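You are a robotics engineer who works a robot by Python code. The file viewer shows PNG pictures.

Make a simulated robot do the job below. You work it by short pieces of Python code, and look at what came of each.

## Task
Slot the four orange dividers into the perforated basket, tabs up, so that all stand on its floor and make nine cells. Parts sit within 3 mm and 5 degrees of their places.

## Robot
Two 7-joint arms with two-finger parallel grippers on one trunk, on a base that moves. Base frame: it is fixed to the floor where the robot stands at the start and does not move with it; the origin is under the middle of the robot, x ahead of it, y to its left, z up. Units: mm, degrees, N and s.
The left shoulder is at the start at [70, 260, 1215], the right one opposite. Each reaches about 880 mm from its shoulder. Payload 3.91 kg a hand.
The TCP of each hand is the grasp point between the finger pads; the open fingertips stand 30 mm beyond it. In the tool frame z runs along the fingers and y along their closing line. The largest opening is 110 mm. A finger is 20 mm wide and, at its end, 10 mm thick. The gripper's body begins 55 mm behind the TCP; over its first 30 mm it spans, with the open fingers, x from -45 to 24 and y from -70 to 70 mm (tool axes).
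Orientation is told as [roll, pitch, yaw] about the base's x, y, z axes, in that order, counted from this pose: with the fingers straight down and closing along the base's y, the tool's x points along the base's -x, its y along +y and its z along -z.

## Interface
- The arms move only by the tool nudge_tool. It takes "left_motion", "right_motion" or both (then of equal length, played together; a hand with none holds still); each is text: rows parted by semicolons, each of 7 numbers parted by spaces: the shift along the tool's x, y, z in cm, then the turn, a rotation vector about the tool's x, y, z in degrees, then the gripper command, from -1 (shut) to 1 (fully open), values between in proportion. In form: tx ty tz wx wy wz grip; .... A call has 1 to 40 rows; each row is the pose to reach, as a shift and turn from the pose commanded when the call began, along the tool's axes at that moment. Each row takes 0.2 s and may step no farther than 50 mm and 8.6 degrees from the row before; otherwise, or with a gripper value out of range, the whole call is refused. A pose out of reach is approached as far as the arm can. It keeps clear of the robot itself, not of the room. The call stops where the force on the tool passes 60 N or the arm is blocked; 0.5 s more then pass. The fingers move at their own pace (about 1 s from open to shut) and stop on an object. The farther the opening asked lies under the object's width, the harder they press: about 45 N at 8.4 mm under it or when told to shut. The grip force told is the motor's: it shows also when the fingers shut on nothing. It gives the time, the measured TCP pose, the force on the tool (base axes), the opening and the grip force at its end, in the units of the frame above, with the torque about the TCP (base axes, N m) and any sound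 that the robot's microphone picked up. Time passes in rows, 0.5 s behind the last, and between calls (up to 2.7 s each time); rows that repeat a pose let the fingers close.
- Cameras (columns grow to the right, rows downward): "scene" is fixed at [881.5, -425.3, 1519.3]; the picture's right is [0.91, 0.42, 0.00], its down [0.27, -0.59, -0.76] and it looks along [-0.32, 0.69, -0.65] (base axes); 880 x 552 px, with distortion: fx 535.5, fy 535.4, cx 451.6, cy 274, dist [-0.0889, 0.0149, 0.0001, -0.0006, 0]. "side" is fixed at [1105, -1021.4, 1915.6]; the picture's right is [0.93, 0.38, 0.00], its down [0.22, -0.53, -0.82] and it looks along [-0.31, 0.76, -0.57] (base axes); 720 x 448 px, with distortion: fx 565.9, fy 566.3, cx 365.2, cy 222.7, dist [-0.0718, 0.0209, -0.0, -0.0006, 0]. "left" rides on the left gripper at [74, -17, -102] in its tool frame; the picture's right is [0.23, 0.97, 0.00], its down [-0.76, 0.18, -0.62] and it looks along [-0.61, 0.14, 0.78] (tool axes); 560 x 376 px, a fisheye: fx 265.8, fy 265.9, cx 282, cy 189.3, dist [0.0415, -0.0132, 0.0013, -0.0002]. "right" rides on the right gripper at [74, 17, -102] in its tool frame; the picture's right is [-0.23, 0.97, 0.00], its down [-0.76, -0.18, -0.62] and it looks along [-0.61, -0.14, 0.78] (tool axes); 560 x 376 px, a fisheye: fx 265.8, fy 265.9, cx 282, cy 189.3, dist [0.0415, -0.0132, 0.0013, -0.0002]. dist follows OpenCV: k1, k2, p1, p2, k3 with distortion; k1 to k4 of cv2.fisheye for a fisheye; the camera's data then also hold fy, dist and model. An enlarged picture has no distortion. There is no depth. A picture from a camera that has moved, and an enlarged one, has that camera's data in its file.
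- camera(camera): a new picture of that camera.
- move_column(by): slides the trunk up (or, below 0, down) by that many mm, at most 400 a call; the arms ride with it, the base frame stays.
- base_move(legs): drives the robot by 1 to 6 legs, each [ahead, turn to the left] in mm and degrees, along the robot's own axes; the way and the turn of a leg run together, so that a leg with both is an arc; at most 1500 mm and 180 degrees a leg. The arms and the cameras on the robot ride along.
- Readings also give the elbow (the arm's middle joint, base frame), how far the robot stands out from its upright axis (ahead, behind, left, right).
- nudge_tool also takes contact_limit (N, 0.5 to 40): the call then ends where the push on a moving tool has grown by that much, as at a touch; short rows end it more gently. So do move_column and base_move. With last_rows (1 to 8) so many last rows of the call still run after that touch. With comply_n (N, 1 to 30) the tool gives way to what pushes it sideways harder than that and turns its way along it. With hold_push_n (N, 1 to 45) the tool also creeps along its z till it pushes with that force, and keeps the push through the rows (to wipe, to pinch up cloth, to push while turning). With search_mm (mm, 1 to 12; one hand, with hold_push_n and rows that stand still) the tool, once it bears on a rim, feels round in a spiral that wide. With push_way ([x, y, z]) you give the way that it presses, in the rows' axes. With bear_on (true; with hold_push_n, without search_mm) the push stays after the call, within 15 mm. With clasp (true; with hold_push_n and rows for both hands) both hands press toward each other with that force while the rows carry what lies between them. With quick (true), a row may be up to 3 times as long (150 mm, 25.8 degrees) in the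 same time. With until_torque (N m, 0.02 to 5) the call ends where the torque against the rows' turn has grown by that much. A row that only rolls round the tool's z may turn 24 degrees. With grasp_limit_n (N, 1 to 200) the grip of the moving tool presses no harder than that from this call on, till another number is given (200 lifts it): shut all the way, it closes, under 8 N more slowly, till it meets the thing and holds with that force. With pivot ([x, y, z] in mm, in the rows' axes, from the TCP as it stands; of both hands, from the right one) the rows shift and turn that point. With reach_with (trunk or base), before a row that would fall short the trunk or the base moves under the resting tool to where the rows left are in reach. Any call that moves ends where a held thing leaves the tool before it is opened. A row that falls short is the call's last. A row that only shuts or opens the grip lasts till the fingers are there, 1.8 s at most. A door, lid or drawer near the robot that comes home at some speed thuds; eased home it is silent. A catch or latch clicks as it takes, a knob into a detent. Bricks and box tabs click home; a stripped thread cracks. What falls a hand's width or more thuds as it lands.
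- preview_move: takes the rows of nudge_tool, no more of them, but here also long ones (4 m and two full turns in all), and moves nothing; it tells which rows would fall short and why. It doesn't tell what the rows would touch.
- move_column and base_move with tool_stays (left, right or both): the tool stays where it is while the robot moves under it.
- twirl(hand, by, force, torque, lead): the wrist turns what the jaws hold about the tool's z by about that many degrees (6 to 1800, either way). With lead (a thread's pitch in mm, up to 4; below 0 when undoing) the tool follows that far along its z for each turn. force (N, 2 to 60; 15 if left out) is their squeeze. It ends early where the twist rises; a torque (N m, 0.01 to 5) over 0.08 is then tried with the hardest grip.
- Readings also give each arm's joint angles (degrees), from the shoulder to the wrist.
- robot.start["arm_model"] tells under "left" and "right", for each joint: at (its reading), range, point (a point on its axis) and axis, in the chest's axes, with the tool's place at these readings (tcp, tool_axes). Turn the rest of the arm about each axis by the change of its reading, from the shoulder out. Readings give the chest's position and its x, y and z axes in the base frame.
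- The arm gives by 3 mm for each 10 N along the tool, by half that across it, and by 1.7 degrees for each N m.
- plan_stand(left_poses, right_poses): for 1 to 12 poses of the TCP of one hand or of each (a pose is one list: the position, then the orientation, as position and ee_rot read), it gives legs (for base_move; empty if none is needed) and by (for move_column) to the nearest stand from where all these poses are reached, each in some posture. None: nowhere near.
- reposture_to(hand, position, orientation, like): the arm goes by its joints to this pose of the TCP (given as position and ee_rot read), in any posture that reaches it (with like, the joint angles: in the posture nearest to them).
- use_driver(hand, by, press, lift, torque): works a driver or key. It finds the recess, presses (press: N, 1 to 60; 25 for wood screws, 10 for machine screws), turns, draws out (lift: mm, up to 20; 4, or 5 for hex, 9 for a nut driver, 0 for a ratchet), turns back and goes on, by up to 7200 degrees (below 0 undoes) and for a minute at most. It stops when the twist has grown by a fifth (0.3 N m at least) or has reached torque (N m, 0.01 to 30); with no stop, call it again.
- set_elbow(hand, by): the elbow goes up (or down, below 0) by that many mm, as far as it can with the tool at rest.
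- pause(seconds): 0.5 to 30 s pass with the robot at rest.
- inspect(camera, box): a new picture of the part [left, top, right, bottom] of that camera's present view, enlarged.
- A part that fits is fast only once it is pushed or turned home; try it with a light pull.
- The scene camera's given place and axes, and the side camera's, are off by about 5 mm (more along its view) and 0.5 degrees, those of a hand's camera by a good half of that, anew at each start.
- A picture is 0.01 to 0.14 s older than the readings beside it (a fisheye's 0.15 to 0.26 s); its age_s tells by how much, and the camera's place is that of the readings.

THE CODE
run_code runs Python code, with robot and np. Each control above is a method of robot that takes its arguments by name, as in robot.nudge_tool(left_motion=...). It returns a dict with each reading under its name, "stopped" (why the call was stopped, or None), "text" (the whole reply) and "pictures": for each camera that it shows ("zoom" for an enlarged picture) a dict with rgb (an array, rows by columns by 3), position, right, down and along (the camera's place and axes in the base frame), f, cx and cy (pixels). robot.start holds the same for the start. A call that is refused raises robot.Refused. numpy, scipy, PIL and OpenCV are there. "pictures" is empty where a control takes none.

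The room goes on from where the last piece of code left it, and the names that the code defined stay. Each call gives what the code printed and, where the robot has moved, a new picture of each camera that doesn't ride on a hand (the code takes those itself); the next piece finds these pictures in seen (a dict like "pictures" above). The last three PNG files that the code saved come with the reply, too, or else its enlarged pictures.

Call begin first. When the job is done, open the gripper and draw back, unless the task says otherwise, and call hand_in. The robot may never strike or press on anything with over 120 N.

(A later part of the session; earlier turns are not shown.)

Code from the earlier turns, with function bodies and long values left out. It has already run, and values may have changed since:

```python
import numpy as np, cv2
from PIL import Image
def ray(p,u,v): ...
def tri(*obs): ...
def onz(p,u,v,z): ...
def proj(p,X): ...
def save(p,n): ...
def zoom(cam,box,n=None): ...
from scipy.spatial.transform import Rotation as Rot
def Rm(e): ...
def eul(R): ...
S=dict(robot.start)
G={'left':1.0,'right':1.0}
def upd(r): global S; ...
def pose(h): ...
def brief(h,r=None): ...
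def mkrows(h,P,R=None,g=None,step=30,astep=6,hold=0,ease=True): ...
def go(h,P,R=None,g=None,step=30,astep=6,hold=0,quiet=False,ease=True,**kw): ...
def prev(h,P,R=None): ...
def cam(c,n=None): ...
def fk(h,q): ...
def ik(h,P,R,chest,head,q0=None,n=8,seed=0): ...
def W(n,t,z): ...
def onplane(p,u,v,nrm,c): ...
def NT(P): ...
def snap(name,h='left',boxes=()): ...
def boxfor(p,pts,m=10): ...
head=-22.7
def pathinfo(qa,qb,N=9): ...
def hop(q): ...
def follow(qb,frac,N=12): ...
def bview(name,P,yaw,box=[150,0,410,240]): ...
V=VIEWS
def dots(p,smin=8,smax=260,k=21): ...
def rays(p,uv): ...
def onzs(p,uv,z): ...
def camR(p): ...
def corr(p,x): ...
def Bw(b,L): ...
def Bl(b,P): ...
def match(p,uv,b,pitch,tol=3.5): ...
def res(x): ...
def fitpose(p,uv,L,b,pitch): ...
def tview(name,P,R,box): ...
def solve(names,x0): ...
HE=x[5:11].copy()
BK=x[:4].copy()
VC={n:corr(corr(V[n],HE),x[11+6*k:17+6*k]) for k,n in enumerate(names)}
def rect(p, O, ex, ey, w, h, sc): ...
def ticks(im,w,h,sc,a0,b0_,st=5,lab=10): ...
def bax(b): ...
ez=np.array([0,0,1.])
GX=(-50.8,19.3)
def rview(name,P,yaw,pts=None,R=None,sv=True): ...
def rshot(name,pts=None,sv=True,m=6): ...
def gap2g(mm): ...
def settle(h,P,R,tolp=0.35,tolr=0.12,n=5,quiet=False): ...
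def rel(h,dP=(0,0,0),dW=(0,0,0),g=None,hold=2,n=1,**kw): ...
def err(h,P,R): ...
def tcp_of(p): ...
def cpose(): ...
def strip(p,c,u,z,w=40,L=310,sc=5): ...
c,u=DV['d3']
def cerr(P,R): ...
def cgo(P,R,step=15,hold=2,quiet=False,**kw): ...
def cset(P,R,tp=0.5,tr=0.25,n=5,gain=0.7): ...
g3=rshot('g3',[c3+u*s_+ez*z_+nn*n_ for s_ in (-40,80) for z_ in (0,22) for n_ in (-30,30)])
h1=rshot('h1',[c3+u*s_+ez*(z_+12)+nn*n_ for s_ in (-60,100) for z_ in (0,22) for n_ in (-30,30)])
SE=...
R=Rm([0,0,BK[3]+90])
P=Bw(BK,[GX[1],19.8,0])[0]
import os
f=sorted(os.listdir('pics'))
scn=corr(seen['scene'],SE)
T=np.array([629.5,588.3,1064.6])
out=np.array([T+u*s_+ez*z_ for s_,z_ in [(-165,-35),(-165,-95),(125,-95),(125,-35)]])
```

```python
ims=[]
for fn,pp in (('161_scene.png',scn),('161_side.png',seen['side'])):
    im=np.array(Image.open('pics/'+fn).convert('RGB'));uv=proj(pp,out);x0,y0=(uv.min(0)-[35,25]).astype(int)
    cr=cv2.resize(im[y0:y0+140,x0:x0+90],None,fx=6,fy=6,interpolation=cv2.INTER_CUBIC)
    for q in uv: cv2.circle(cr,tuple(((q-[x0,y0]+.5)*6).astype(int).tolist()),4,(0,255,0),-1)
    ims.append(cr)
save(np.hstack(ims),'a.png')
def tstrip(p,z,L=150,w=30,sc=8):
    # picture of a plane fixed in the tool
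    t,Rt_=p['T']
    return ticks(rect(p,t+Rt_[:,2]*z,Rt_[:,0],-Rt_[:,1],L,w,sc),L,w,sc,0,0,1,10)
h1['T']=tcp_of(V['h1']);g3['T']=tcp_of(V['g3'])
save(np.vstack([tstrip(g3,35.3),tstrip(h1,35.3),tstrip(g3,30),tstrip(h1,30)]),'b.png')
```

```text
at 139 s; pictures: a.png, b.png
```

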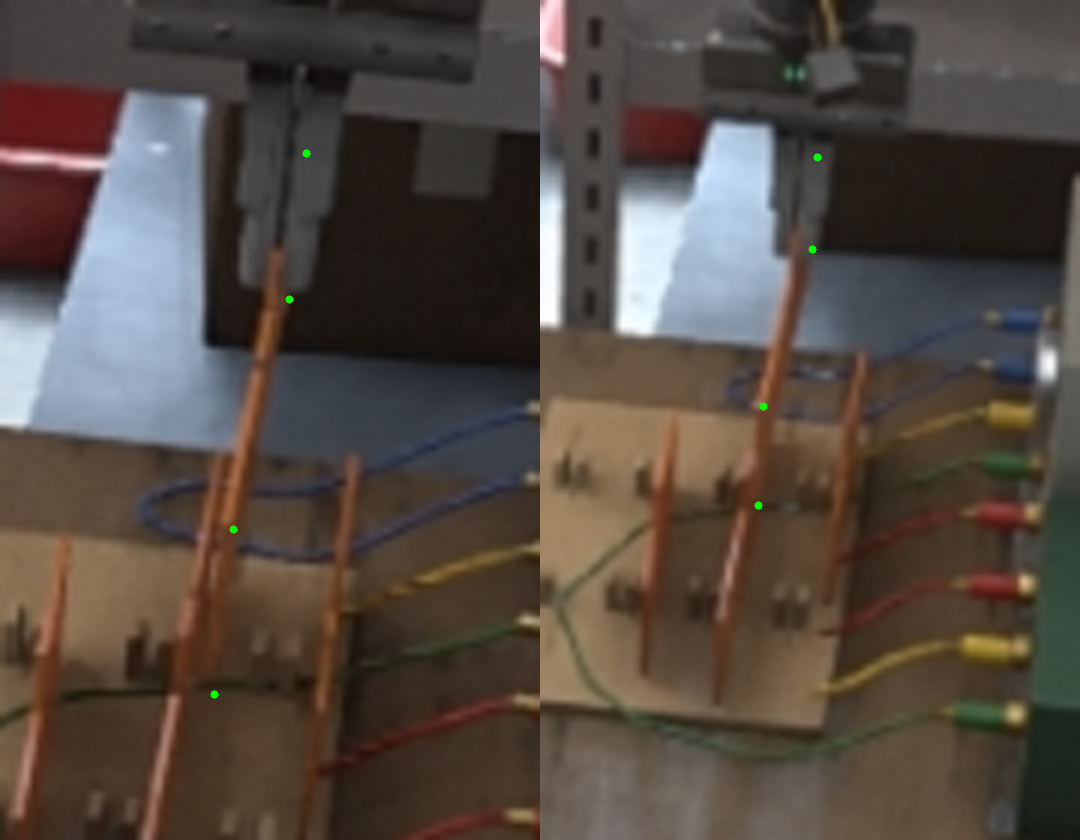

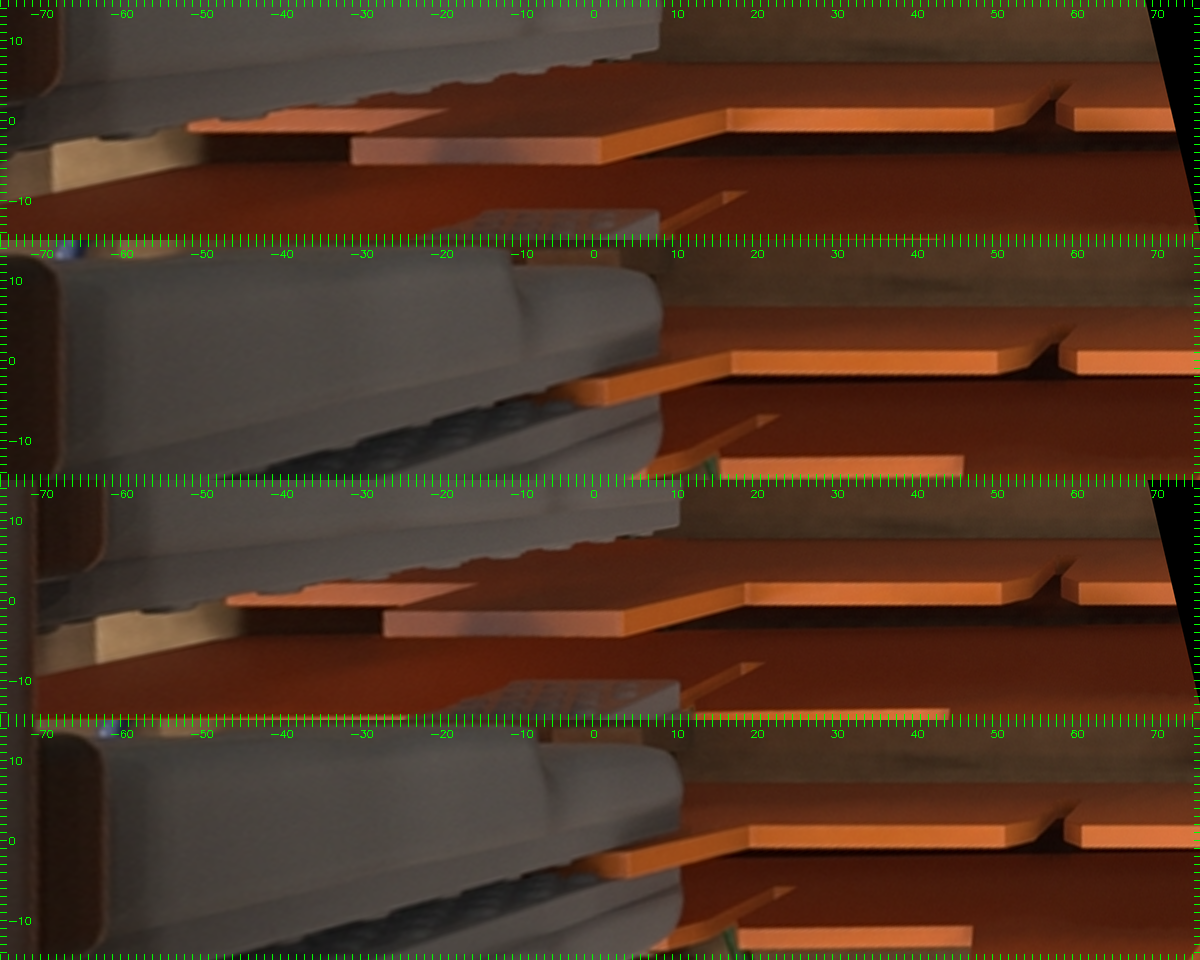

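```python
rel('left',[0,0,40],n=3,g=gap2g(100),hold=0)
go('left',W(770,80,1060),Rm([0,0,102.5]),quiet=True)
RP=[W(n_,t_,z_) for n_ in (600,790) for t_ in (235,560) for z_ in (847,910)]
rview('k1',W(690,330,1050),-257.5)
rview('k2',W(760,400,1040),-167.5)
rview('k3',W(690,470,1040),-77.5)
```

```text
left t 145.1 pos [599.7, 471.5, 1050.8] rot [0.1, 0.0, 102.8] F [0.9, -0.1, 0.0] M [0.02, -0.01, -0.01] gap 100.1 gf 0.1 q [128.0, 27.4, 83.5, 126.6, 59.6, 19.1, -125.9] elb [687.6, 270.4, 1416.8] stop None
left t 149.4 pos [658.1, 555.2, 1039.5] rot [0.4, 0.0, -167.8] F [0.4, 0.0, 0.5] M [0.01, 0.01, 0.01] gap 100.1 gf 0.0 q [136.0, 36.7, 92.2, 103.6, 49.7, 27.1, -24.7] elb [660.3, 338.9, 1417.8] stop None
left t 153.9 pos [571.0, 607.3, 1039.6] rot [-0.2, 0.3, -77.5] F [0.6, -0.5, -0.1] M [0.01, 0.02, -0.01] gap 100.1 gf 0.1 q [152.9, 43.2, 82.9, 104.4, 36.9, 29.3, 49.3] elb [590.9, 396.6, 1445.1] stop None
at 154 s; pictures: scene, side, k1.png, k2.png, k3.png
```

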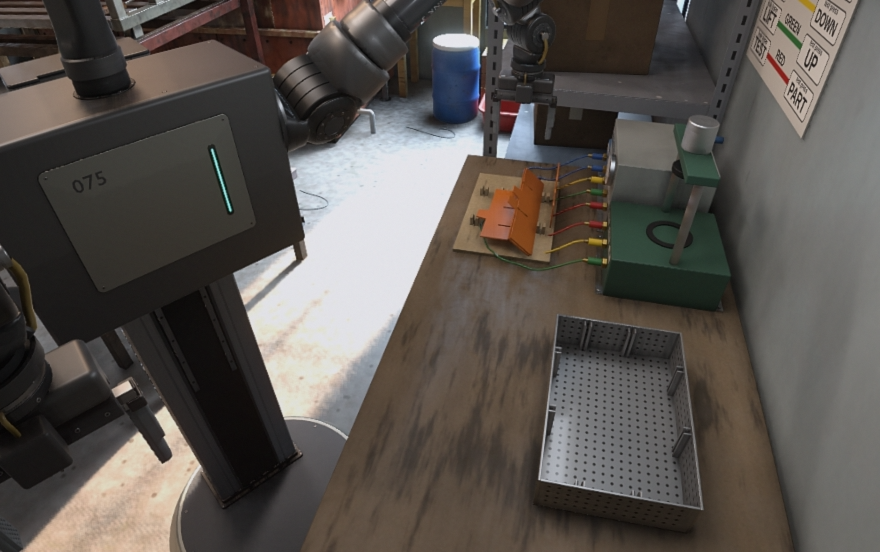

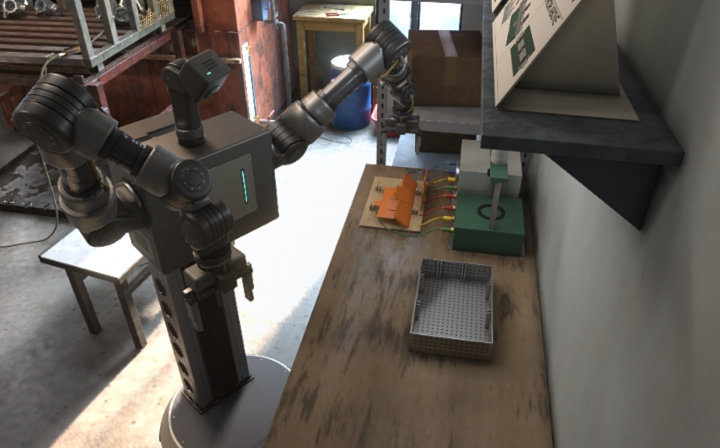

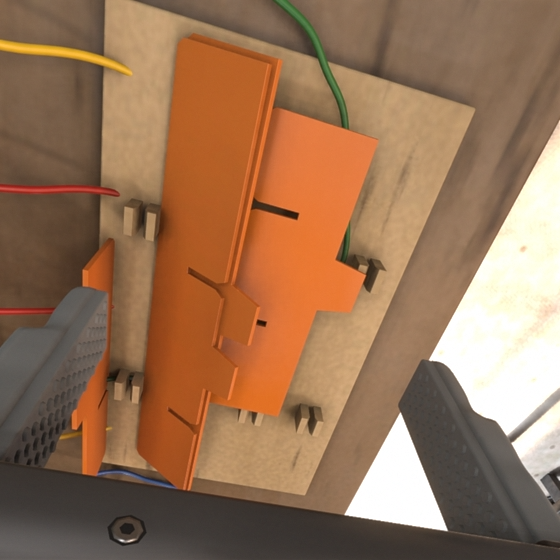

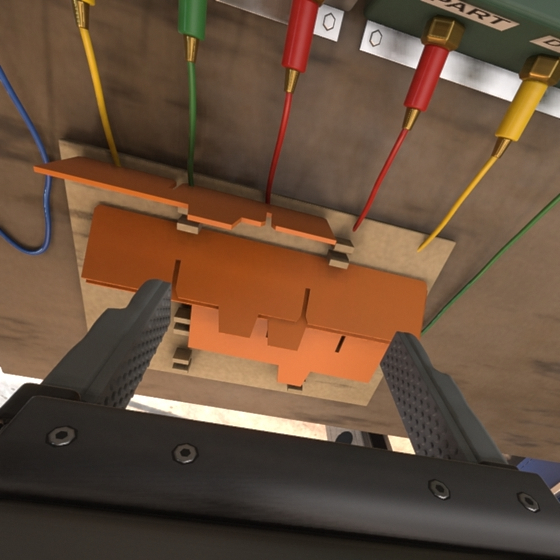

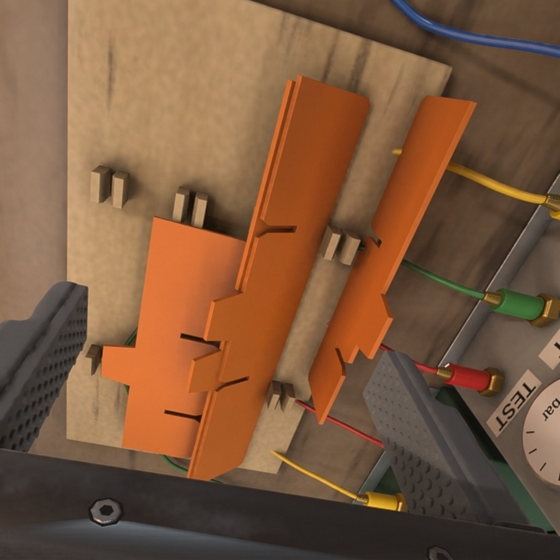

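```python
Q={}
for k,o in {'3 topnear':[('k1',268,63),('k3',195,478)],'3 topfar':[('k2',81,278),('k3',301,76)],
 '3 s1':[('k1',190,270),('k2',307,289),('k3',247,378)],'3 s2':[('k1',170,409),('k2',178,260),('k3',296,229)],
 '3 botfar':[('k1',138,452),('k2',97,205),('k3',370,102)],
 '3 tabn':[('k1',233,367),('k2',250,337),('k3',210,338)],'3 tabf':[('k1',228,402),('k2',218,332),('k3',215,300)],
 '2 tabn':[('k1',258,309),('k2',297,349),('k3',192,393)],'2 tabf':[('k1',254,345),('k2',267,344),('k3',195,363)],
 '1 topnear':[('k1',378,140),('k3',122,448)],'1 topfar':[('k1',278,416),('k2',190,346),('k3',153,217)],
 '1 tabn':[('k1',364,276),('k2',302,386),('k3',102,373)],'1 tabf':[('k1',350,311),('k2',279,383),('k3',104,346)],
 '1 s1':[('k1',298,215),('k2',337,352),('k3',165,412)],'1 s2':[('k1',266,323),('k3',181,337)]}.items():
    X,e=tri(*[(VC[n],u_,v_) for n,u_,v_ in o]);Q[k]=X;print(k,NT(X),e)
def rigid(A,B):
    A=np.array(A,float);B=np.array(B,float);r,_=Rot.align_vectors(B-B.mean(0),A-A.mean(0));Rr=r.as_matrix();t=B.mean(0)-Rr@A.mean(0)
    return Rr,t,np.linalg.norm(A@Rr.T+t-B,axis=1).round(1)
# local: x along, y up the divider (0 = top edge), z normal
R3,t3,e=rigid([(-145,0,0),(145,0,0),(-35,-30,0),(75,-30,0),(7,22,0),(33,22,0)],[Q['3 '+k] for k in('topnear','topfar','s1','s2','tabn','tabf')]);print(NT(t3),NT(R3.T*100),e)
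R1,t1,e=rigid([(-95,0,0),(95,0,0),(-48.3,-30,0),(21.8,-30,0),(-26,22,0),(0,22,0)],[Q['1 '+k] for k in('topnear','topfar','s1','s2','tabn','tabf')]);print(NT(t1),NT(R1.T*100),e)
```

```text
3 topnear [702.7 257.1 878.8] [2.0, 2.0]
3 topfar [703.  547.6 891.6] [0.2, 0.2]
3 s1 [724.  367.  870.4] [1.0, 1.4, 1.1]
3 s2 [725.  477.9 870.1] [1.8, 0.7, 1.7]
3 botfar [747.9 546.3 851.3] [1.3, 0.5, 1.2]
3 tabn [686.7 410.  902.8] [1.0, 1.2, 1.7]
3 tabf [685.1 436.7 903.6] [1.0, 0.3, 1.1]
2 tabn [682.3 367.3 903.7] [2.6, 0.8, 2.3]
2 tabf [679.9 392.1 902.2] [3.4, 2.5, 2.9]
1 topnear [637.7 274.4 873.7] [0.6, 0.6]
1 topfar [641.3 464.7 869.8] [0.6, 0.3, 0.3]
1 tabn [616.8 344.7 870.6] [0.3, 1.1, 1.1]
1 tabf [617.1 369.3 871.4] [0.5, 1.1, 1.1]
1 s1 [667.7 320.5 871.6] [0.9, 1.1, 1.0]
1 s2 [669.7 389.8 871.5] [0.8, 0.8]
[702.3 402.7 887.4] [[  0.3  99.9   3.9]
 [-76.4  -2.3  64.5]
 [ 64.5  -3.1  76.3]] [3.2 1.4 4.1 1.  1.7 1.8]
[639.2 369.4 871.3] [[   2.2  100.    -1.7]
 [-100.     2.1   -0.9]
 [  -0.9    1.7  100. ]] [1.  0.4 0.9 0.8 1.2 0.7]
at 154 s; pictures: none, as the robot has not moved
```

```python
chest=np.array(S['chest position'])
def Rtilt(yaw,tilt,az=12.5):
    # hand upright with this yaw, then leaned so that the fingers point toward azimuth az
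    a=np.array([np.sin(np.radians(az)),-np.cos(np.radians(az)),0])
    return Rot.from_rotvec(a*tilt,degrees=True).as_matrix()@Rm([0,0,yaw])
print(NT(Rtilt(102.5,50)[:,2]*100))
for yaw,j7 in ((-77.5,50),(102.5,-125)):
    q=np.array(S['left_joint angles']);q[6]=j7
    for tl,P in [(0,W(690,423,1000)),(25,W(660,423,980)),(50,W(640,423,940)),(50,W(675,423,910)),(25,W(710,423,935)),(0,W(748,423,944))]:
        o=ik('left',P,Rtilt(yaw,tl),chest,head,q0=q,n=1)[0];q=o[2];print(yaw,tl,o[:3],NT(o[3]))
def prev2(seq,h='left'):
    p0,Rc_=pose(h);rows=[]
    for P,R in seq:
        rows.append(' '.join('%.3f'%x for x in [*(Rc_.T@(P-p0))/10,*Rot.from_matrix(Rc_.T@R).as_rotvec(degrees=True),G[h]]))
    print(robot.preview_move(**{h+'_motion':';'.join(rows)})['text'])
prev2([(W(660,423,980),Rtilt(-77.5,25)),(W(640,423,940),Rtilt(-77.5,50)),(W(675,423,910),Rtilt(-77.5,50)),(W(710,423,935),Rtilt(-77.5,25)),(W(748,423,944),Rtilt(-77.5,0))])
```

```text
[ 76.6   0.  -64.3]
-77.5 0 (np.float64(0.0), 31, array([133.,  43.,  87., 112.,  53.,  18.,  54.])) [ 723.2  217.6 1388. ]
-77.5 25 (np.float64(0.0), 18, array([149.,  55.,  73., 124.,  66.,  -5.,  28.])) [ 671.   310.1 1385. ]
-77.5 50 (np.float64(38.0), 0, array([170.,  71.,  59., 124.,  84., -17.,   7.])) [ 621.   393.9 1312. ]
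-77.5 50 (np.float64(16.3), 0, array([170.,  76.,  64., 118.,  84., -22.,   7.])) [ 621.7  402.  1279. ]
-77.5 25 (np.float64(0.0), 23, array([140.,  57.,  89., 117.,  61., -11.,  38.])) [ 696.   302.5 1351. ]
-77.5 0 (np.float64(0.0), 35, array([125.,  47., 101., 101.,  49.,  16.,  64.])) [ 741.   223.9 1345. ]
102.5 0 (np.float64(0.0), 29, array([ 131.,   43.,   87.,  112.,   55.,   17., -126.])) [ 726.  216. 1383.]
102.5 25 (np.float64(0.0), 17, array([ 149.,   55.,   73.,  124.,   67.,   -5., -152.])) [ 671.8  308.9 1383. ]
102.5 50 (np.float64(38.2), 0, array([ 170.,   71.,   58.,  123.,   84.,  -17., -172.])) [ 620.   394.1 1313. ]
102.5 50 (np.float64(16.5), 0, array([ 170.,   76.,   63.,  118.,   84.,  -22., -172.])) [ 621.7  402.  1279. ]
102.5 25 (np.float64(0.0), 22, array([ 138.,   57.,   89.,  116.,   62.,  -11., -142.])) [ 698.5  299.9 1348. ]
102.5 0 (np.float64(0.0), 32, array([ 123.,   47.,  100.,  100.,   52.,   16., -115.])) [ 744.3  220.1 1339. ]
left hand would fall short: row 2, 3 (row 2: joint 1, 5 at its end (1 is at the shoulder); short by 15.0 mm and 8.0 degrees; another posture of the arm reaches the last pose; with reach_with the robot looks for a place from which the rows are in reach)
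at 154 s; pictures: scene, side
```

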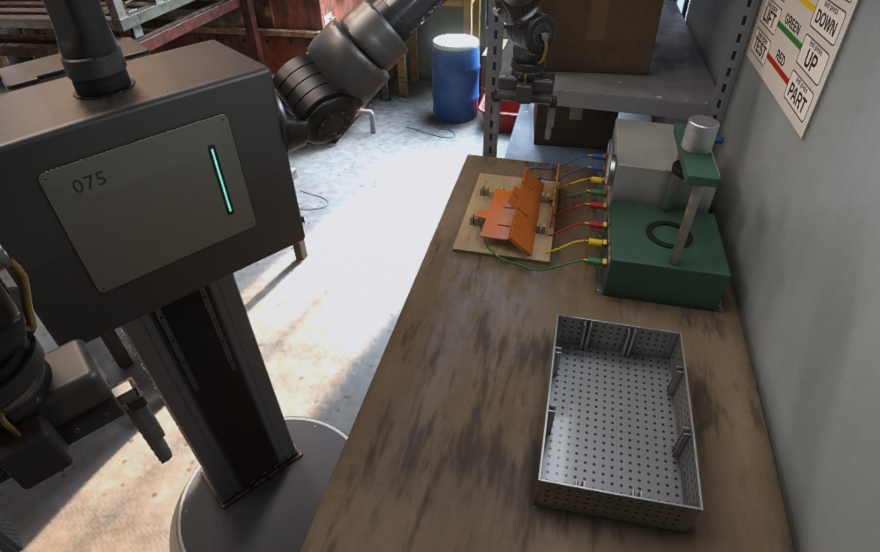

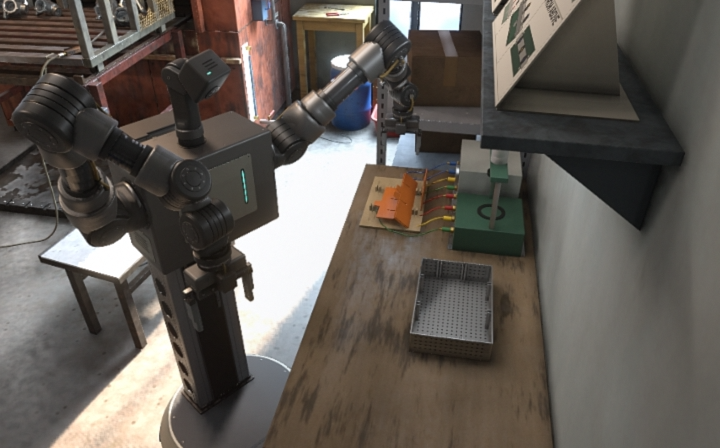

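```python
seq=[(0,W(690,423,1000)),(25,W(660,423,980)),(50,W(640,423,940)),(50,W(675,423,910)),(25,W(710,423,935)),(0,W(748,423,944))]
for hd in (-22.7,-5,12.5,30):
  for cz in (1100,1215,1330):
    q=np.array(S['left_joint angles']);out=[]
    for tl,P in seq:
        o=ik('left',P,Rtilt(-77.5,tl),np.r_[chest[:2],cz],hd,q0=q,n=1)[0];q=o[2];out.append(o)
    print(hd,cz,[(float(o[0]),o[1]) for o in out],out[3][2],NT(out[3][3]))
```

```text
-22.7 1100 [(0.0, 27), (0.0, 14), (31.0, 0), (13.7, 0), (0.0, 21), (0.0, 30)] [170.  59.  57. 128.  84. -11.  12.] [ 613.8  361.7 1275. ]
-22.7 1215 [(0.0, 31), (0.0, 18), (38.0, 0), (16.3, 0), (0.0, 23), (0.0, 35)] [170.  76.  64. 118.  84. -22.   7.] [ 621.7  402.  1279. ]
-22.7 1330 [(0.0, 37), (0.0, 22), (6.4, 0), (0.0, 3), (0.0, 35), (0.0, 26)] [127.  95. 115. 102.  81. -28.   6.] [ 590.1  425.4 1283. ]
-5 1100 [(0.0, 30), (0.0, 17), (0.0, 5), (0.0, 11), (0.0, 23), (0.0, 30)] [154.  48. 100. 133.  67. -20.  13.] [ 539.4  404.8 1305. ]
-5 1215 [(0.0, 31), (0.0, 17), (0.0, 13), (0.0, 20), (0.0, 27), (0.0, 30)] [145.  67. 116. 124.  63. -28.   4.] [ 530.2  469.4 1306. ]
-5 1330 [(0.0, 29), (0.0, 21), (0.0, 23), (0.0, 20), (0.0, 0), (0.0, 26)] [149.  89. 127. 109.  47. -27.  -2.] [ 466.3  509.2 1304. ]
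12.5 1100 [(0.0, 23), (0.0, 24), (0.0, 9), (0.0, 15), (0.0, 26), (0.0, 24)] [132.  27. 132. 128.  62. -28.  30.] [ 527.4  373.7 1306. ]
12.5 1215 [(0.0, 24), (0.0, 24), (0.0, 4), (0.0, 2), (0.0, 23), (0.0, 24)] [112.  35. 145. 119.  67. -38.  23.] [ 559.8  413.6 1304. ]
12.5 1330 [(0.0, 25), (0.0, 19), (4.5, 0), (0.1, 0), (0.0, 23), (0.0, 24)] [ 85.  27. 147. 102.  78. -50.  33.] [ 599.6  366.9 1278. ]
30 1100 [(0.0, 12), (0.0, 10), (0.0, 9), (0.0, 9), (0.0, 9), (0.0, 9)] [121.  -4. 138. 115.  64. -31.  54.] [ 513.1  290.8 1274. ]
30 1215 [(0.0, 10), (0.0, 11), (0.0, 4), (0.0, 8), (0.0, 9), (0.0, 15)] [103.  -3. 139. 106.  67. -43.  55.] [ 547.5  302.7 1277. ]
30 1330 [(0.0, 10), (0.0, 10), (0.0, 7), (0.0, 13), (0.0, 8), (0.0, 19)] [ 82. -10. 128.  91.  62. -58.  75.] [ 555.9  261.9 1258. ]
at 154 s; pictures: none, as the robot has not moved
```

```python
go('left',W(740,200,1070),Rm([0,0,-90]),g=gap2g(14))
r=upd(robot.base_move(legs=[[0,16.5]],contact_limit=15));brief('left');print(S['robot x, y, heading'],S['chest position'],S['chest axes'],NT(S['left_position']))
chest=np.array(S['chest position']);head=np.degrees(np.arctan2(S['chest axes'][1][0],S['chest axes'][0][0]));print(head)
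prev2([(P,Rtilt(-77.5,tl)) for tl,P in seq])
```

```text
left t 156.7 pos [677.8, 354.0, 1070.8] rot [0.0, 0.0, -89.9] F [0.0, 0.4, -0.2] M [-0.01, 0.0, -0.01] gap 13.6 gf 0.0 q [141.6, 9.5, 109.4, 130.5, 35.9, 21.9, 60.8] elb [630.0, 175.1, 1494.9] stop None
left t 159.5 pos [545.7, 473.3, 1071.7] rot [0.1, 0.0, -73.0] F [-0.2, 0.6, -0.1] M [0.01, -0.04, 0.01] gap 13.6 gf 0.0 q [141.6, 9.7, 109.4, 130.5, 35.9, 21.9, 60.8] elb [552.2, 288.1, 1497.4] stop None
[215.8, -32.3, -5.8] [213.4, -31.6, 1214.2] [[0.9949, -0.1012, 0.0], [0.1012, 0.9949, -0.0004], [0.0001, 0.0004, 1.0]] [ 635.2  344.  1071.7]
5.808079444659856
every row is in reach
at 160 s; pictures: scene, side
```

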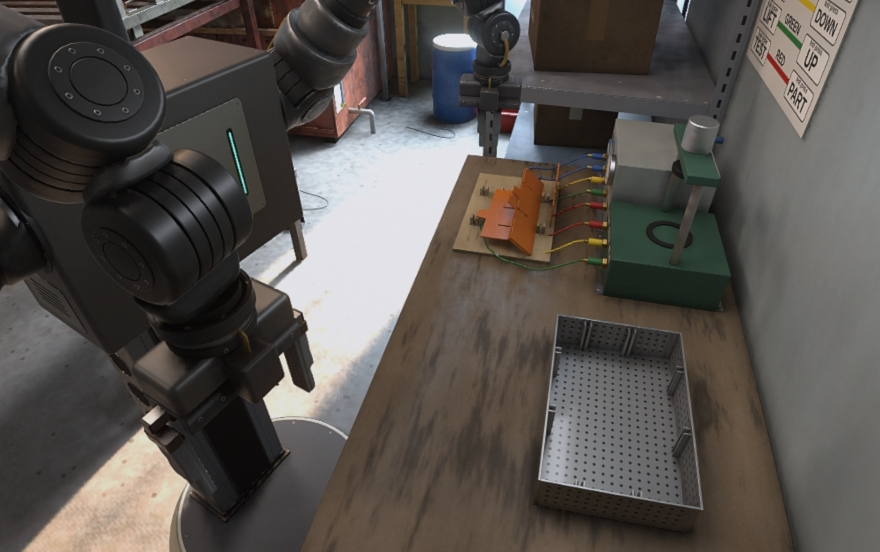

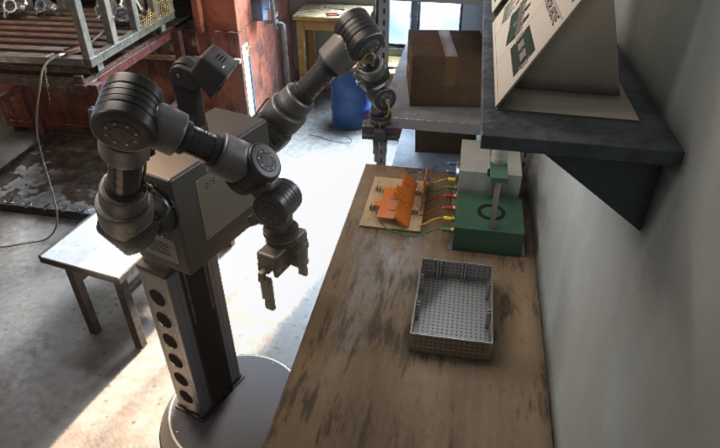

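```python
head=-5.8
def mv(P,R,**kw):
    r=go('left',P,R,**kw)
    if r['stopped']: raise RuntimeError(r['stopped'])
    return r
al=np.radians(40.5);az=12.0
n3=np.array([np.cos(np.radians(az)),np.sin(np.radians(az)),0]);u3=np.cross(ez,n3)
up3=-n3*np.cos(al)+ez*np.sin(al);nr3=n3*np.sin(al)+ez*np.cos(al)
tabtop=W(684.9,423.3,902.1)
Rg=Rtilt(az-90,49.5,az)
mv(W(660,423,1010),Rtilt(az-90,25,az))
mv(tabtop+up3*65+ez*15,Rg,step=15,astep=4)
cgo(tabtop+up3*45,Rg,step=8)
def tshot(name,xs=(-60,70),ys=(-30,30),zs=(15,70)):
    p=cam('left');t,Rt_=tcp_of(p)
    b=boxfor(corr(p,HE),[t+Rt_@[x,y,z] for x in xs for y in ys for z in zs],4)
    z=zoom('left',b,name+'.png');V[name]=z;VC[name]=corr(z,HE);VC[name]['T']=tcp_of(z);return VC[name]
m1=tshot('m1')
save(np.vstack([tstrip(m1,z,w=40) for z in (30,45,64,67)]),'a.png')
zoom('scene',[450,160,560,260],'s.png')
```

```text
left t 161.4 pos [554.8, 554.1, 1008.4] rot [25.0, 0.0, -78.1] F [-0.2, -0.8, -0.3] M [-0.01, 0.03, 0.01] gap 13.6 gf 0.1 q [146.9, 34.4, 106.5, 128.2, 43.0, -5.6, 37.3] elb [505.5, 441.5, 1455.8] stop None
left t 163.6 pos [528.6, 553.0, 959.3] rot [49.4, -0.1, -78.0] F [0.3, -0.5, -0.4] M [-0.02, -0.03, -0.04] gap 13.6 gf 0.1 q [155.9, 62.7, 95.3, 132.7, 72.1, -21.2, -2.5] elb [408.5, 561.2, 1349.5] stop None
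err [ 1.48 -0.27 -1.38] [-0.01 -0.03 -0.01] F [0.7, 0.2, -0.2] [0.47, 0.05, -0.25] gap 13.6 stop None
at 165 s; pictures: scene, side, m1.png, a.png, s.png
```

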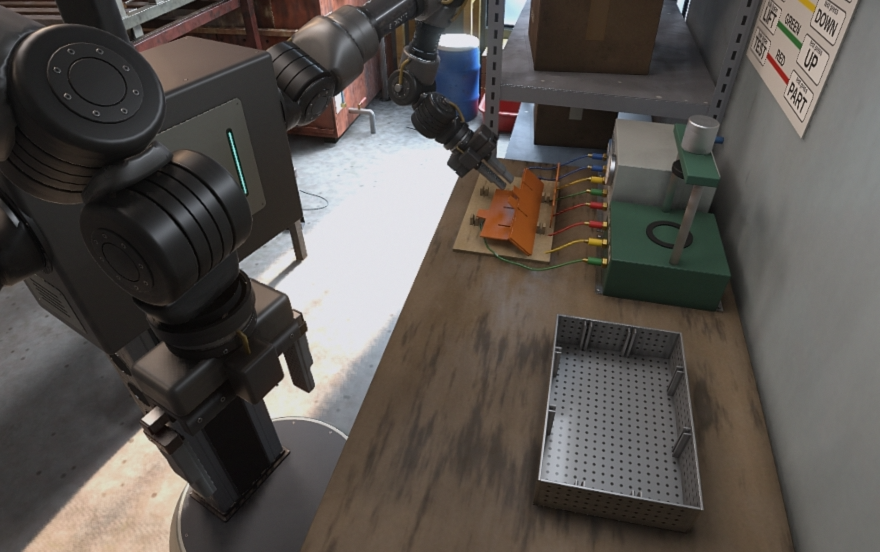

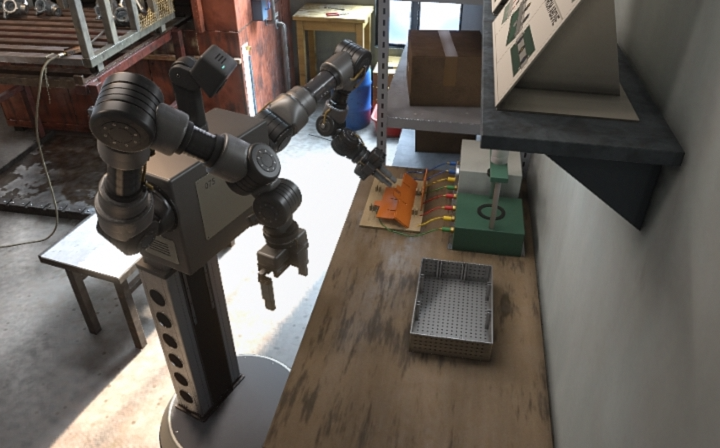

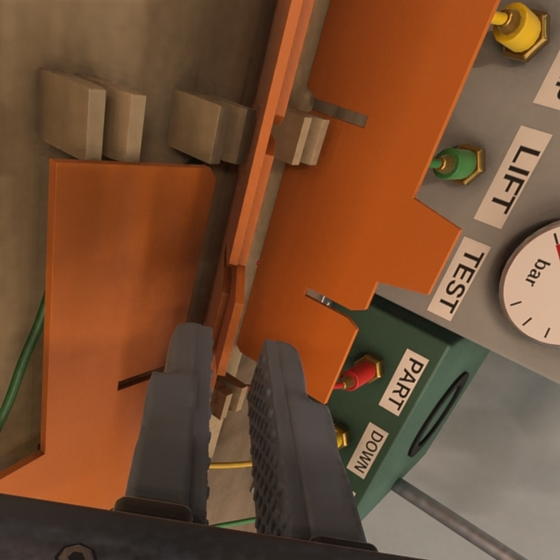

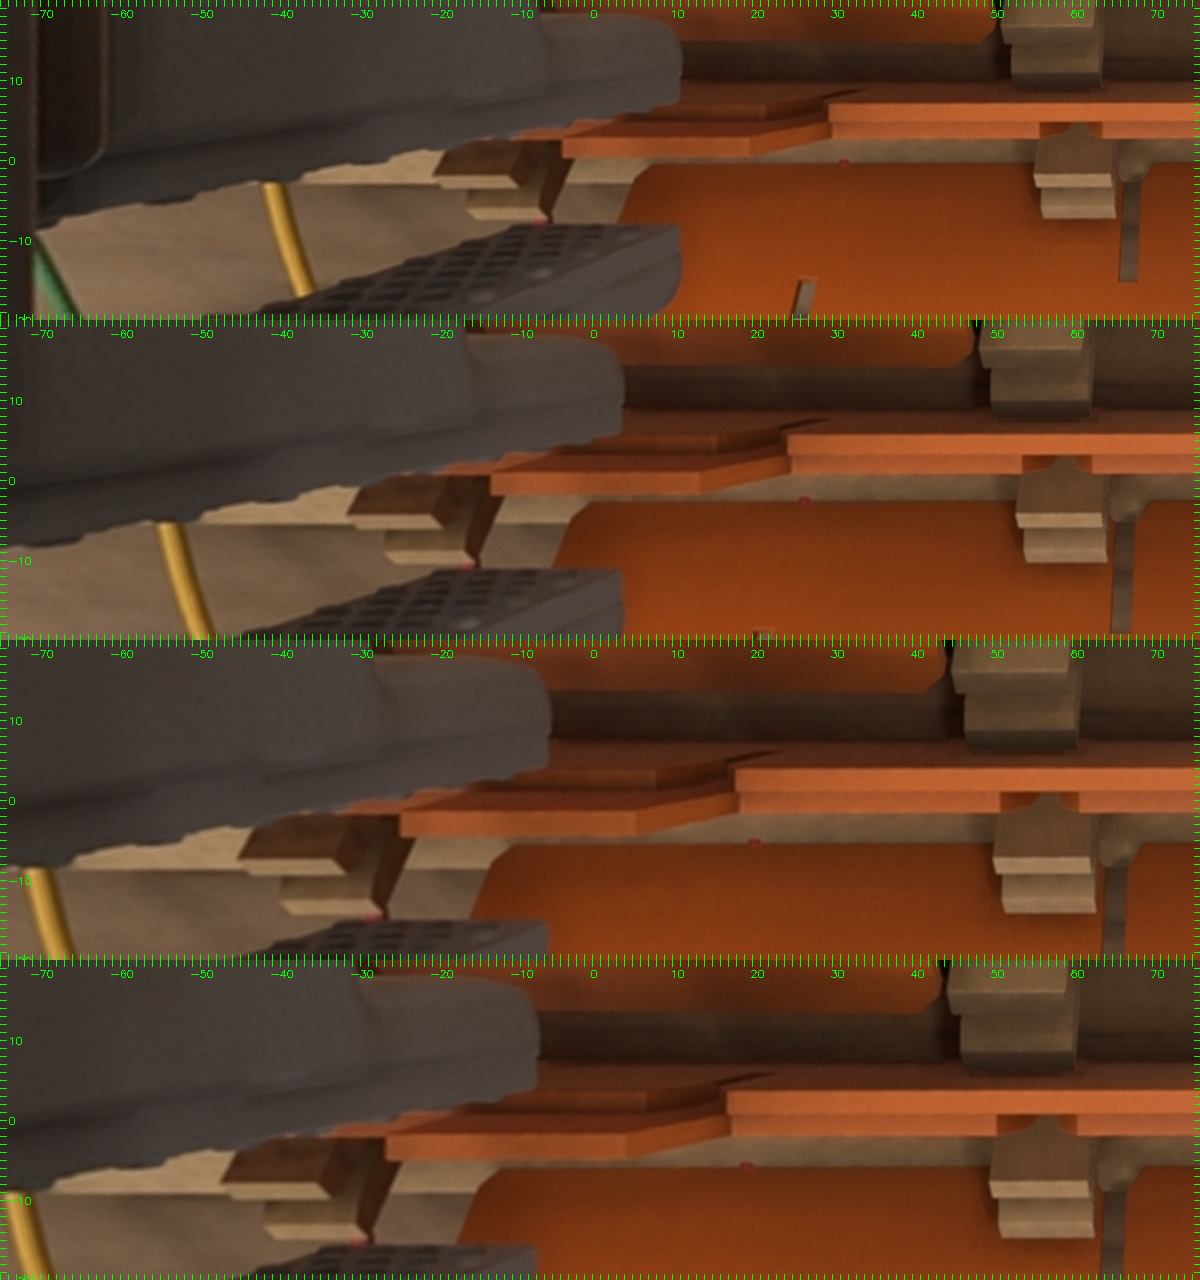

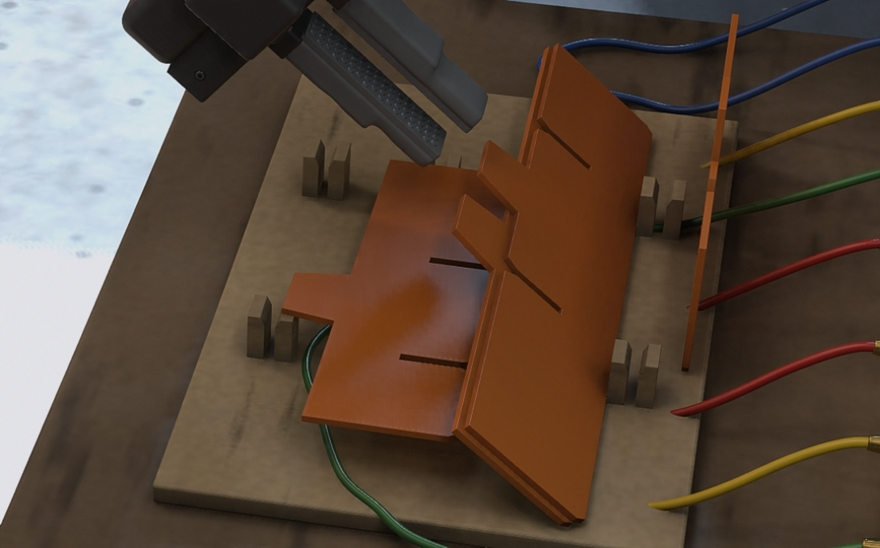

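```python
t0,Rt0=m1['T']
r=rel('left',Rt0[:,2]*33,n=8,contact_limit=3);brief('left')
m2=tshot('m2',zs=(10,50));print('advanced',Rt0.T@(m2['T'][0]-t0))
save(np.vstack([tstrip(m2,z,w=30) for z in (13,30,32.5,35.5)]),'a.png')
```

```text
left t 167.3 pos [566.8, 559.3, 911.8] rot [49.4, -0.1, -77.9] F [0.0, 0.2, 0.5] M [-0.01, 0.0, 0.01] gap 13.6 gf 0.0 q [151.9, 67.9, 110.6, 124.3, 60.8, -27.0, 3.7] elb [411.9, 572.9, 1311.9] stop None
advanced [-1.18290709  0.40752079 32.0984463 ]
at 167 s; pictures: scene, side, m2.png, a.png
```

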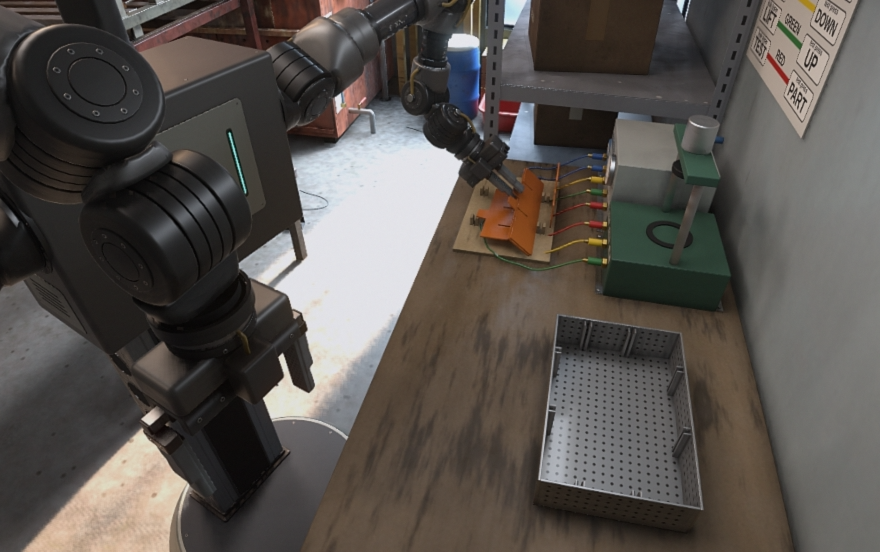

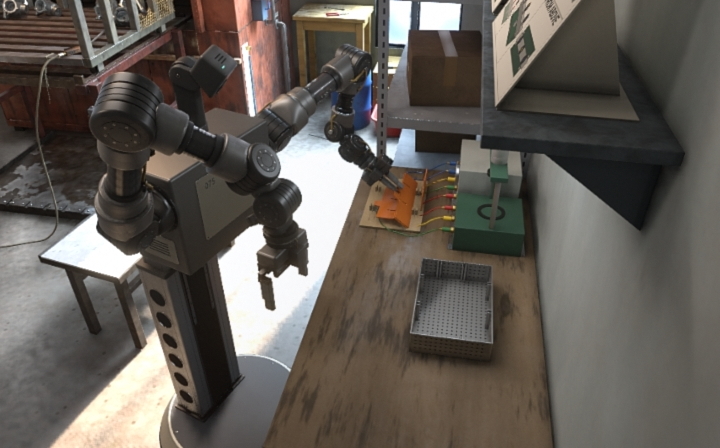

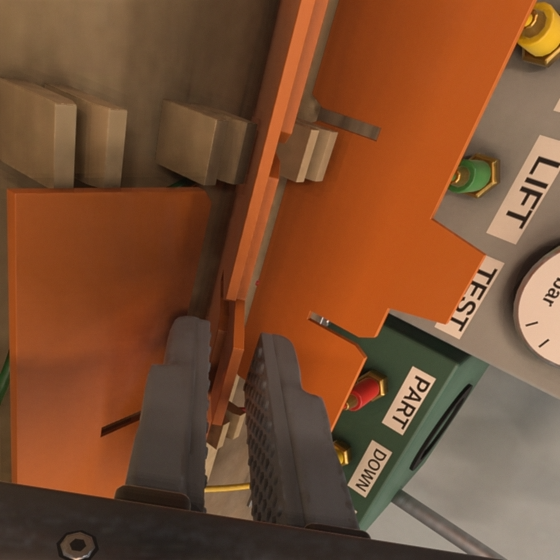

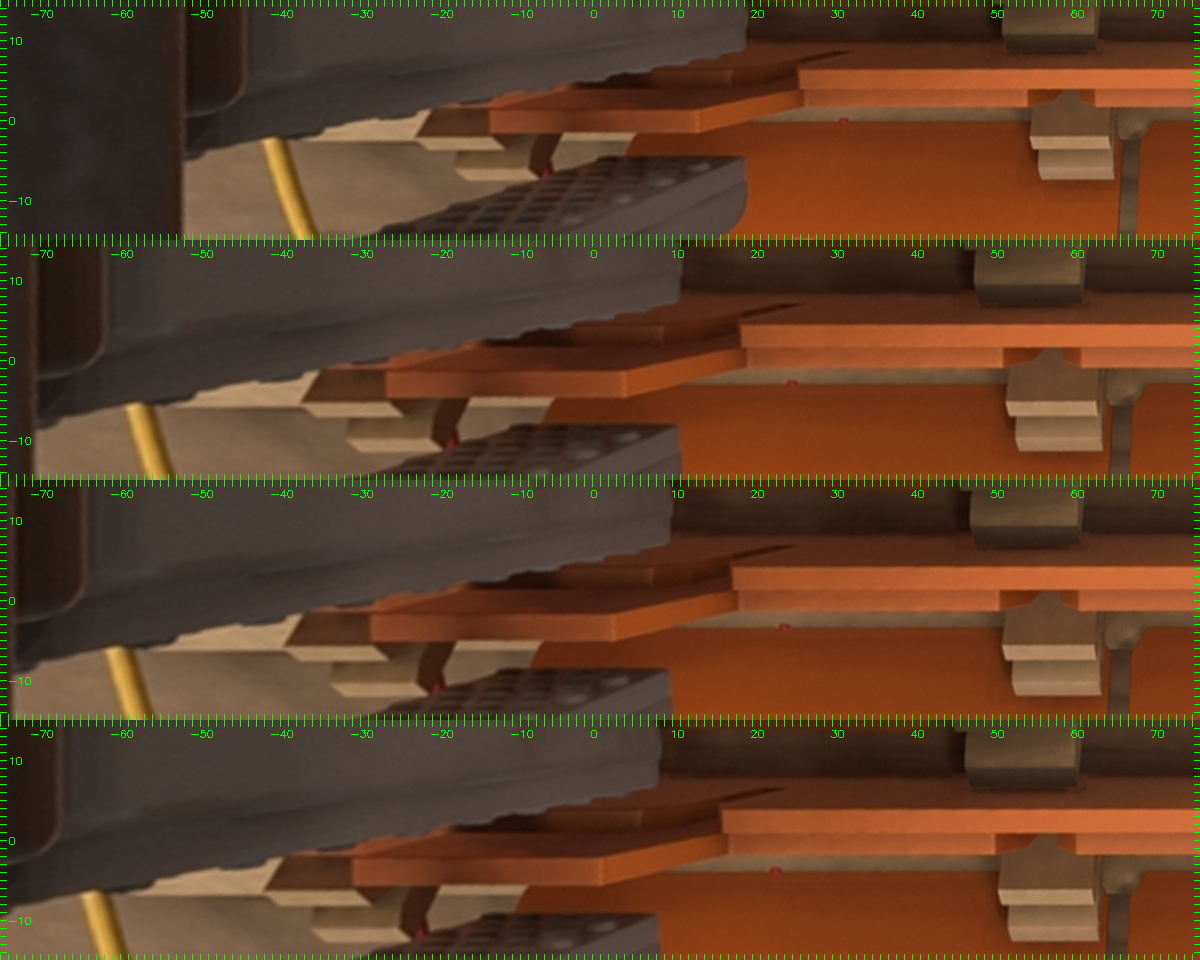

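```python
rel('left',g=gap2g(8),hold=1)
rel('left',g=-1,hold=3);brief('left')
def arc(pivot,axis,ang,shift,n,hold=2,**kw):
    t,Rt_=cpose();rows=[]
    for s_ in list(np.arange(1,n+1)/n)+[1]*hold:
        Rr=Rot.from_rotvec(np.array(axis)*ang*s_,degrees=True).as_matrix()
        Pn=pivot+Rr@(t-pivot)+np.array(shift)*min(1,s_*3)
        rows.append(' '.join('%.4f'%x for x in [*(Rt_.T@(Pn-t))/10,*(Rt_.T@np.array(axis)*ang*s_),G['left']]))
    return upd(robot.nudge_tool(left_motion=';'.join(rows),**kw))
if S['left_finger_gap']<2.8 and S['left_finger_gap']>0.8:
    t,Rt_=cpose();piv=t+Rt_[:,2]*95;print(NT(piv))
    r=arc(piv,u3,49.4,-1.0*n3+2.5*ez,16,contact_limit=4);brief('left')
    t,Rt_=cpose();print(NT(t),NT(t+Rt_[:,2]*95),eul(Rt_))
m3=tshot('m3',zs=(10,50))
save(np.vstack([tstrip(m3,z,w=30) for z in (13,35)]),'a.png')
zoom('scene',[470,150,590,270],'s.png')
```

```text
left t 169.3 pos [566.9, 559.7, 912.3] rot [49.4, -0.1, -77.9] F [-0.6, -0.1, 0.2] M [-0.01, 0.02, -0.04] gap 1.8 gf 44.4 q [151.9, 67.8, 110.6, 124.3, 60.7, -27.0, 3.9] elb [409.4, 573.1, 1313.7] stop None
[746.4 422.6 850.9]
left t 173.3 pos [637.5, 574.2, 947.4] rot [0.3, 0.1, -78.1] F [0.8, -0.3, -0.7] M [0.02, -0.01, 0.0] gap 1.8 gf 45.1 q [129.3, 32.6, 131.3, 100.5, 22.7, 22.5, 63.5] elb [580.1, 416.4, 1392.6] stop None
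[746.4 422.7 948.3] [746.8 423.  853.3] [  0.1841495    0.18386146 -78.04812842]
at 173 s; pictures: scene, side, m3.png, a.png, s.png
```

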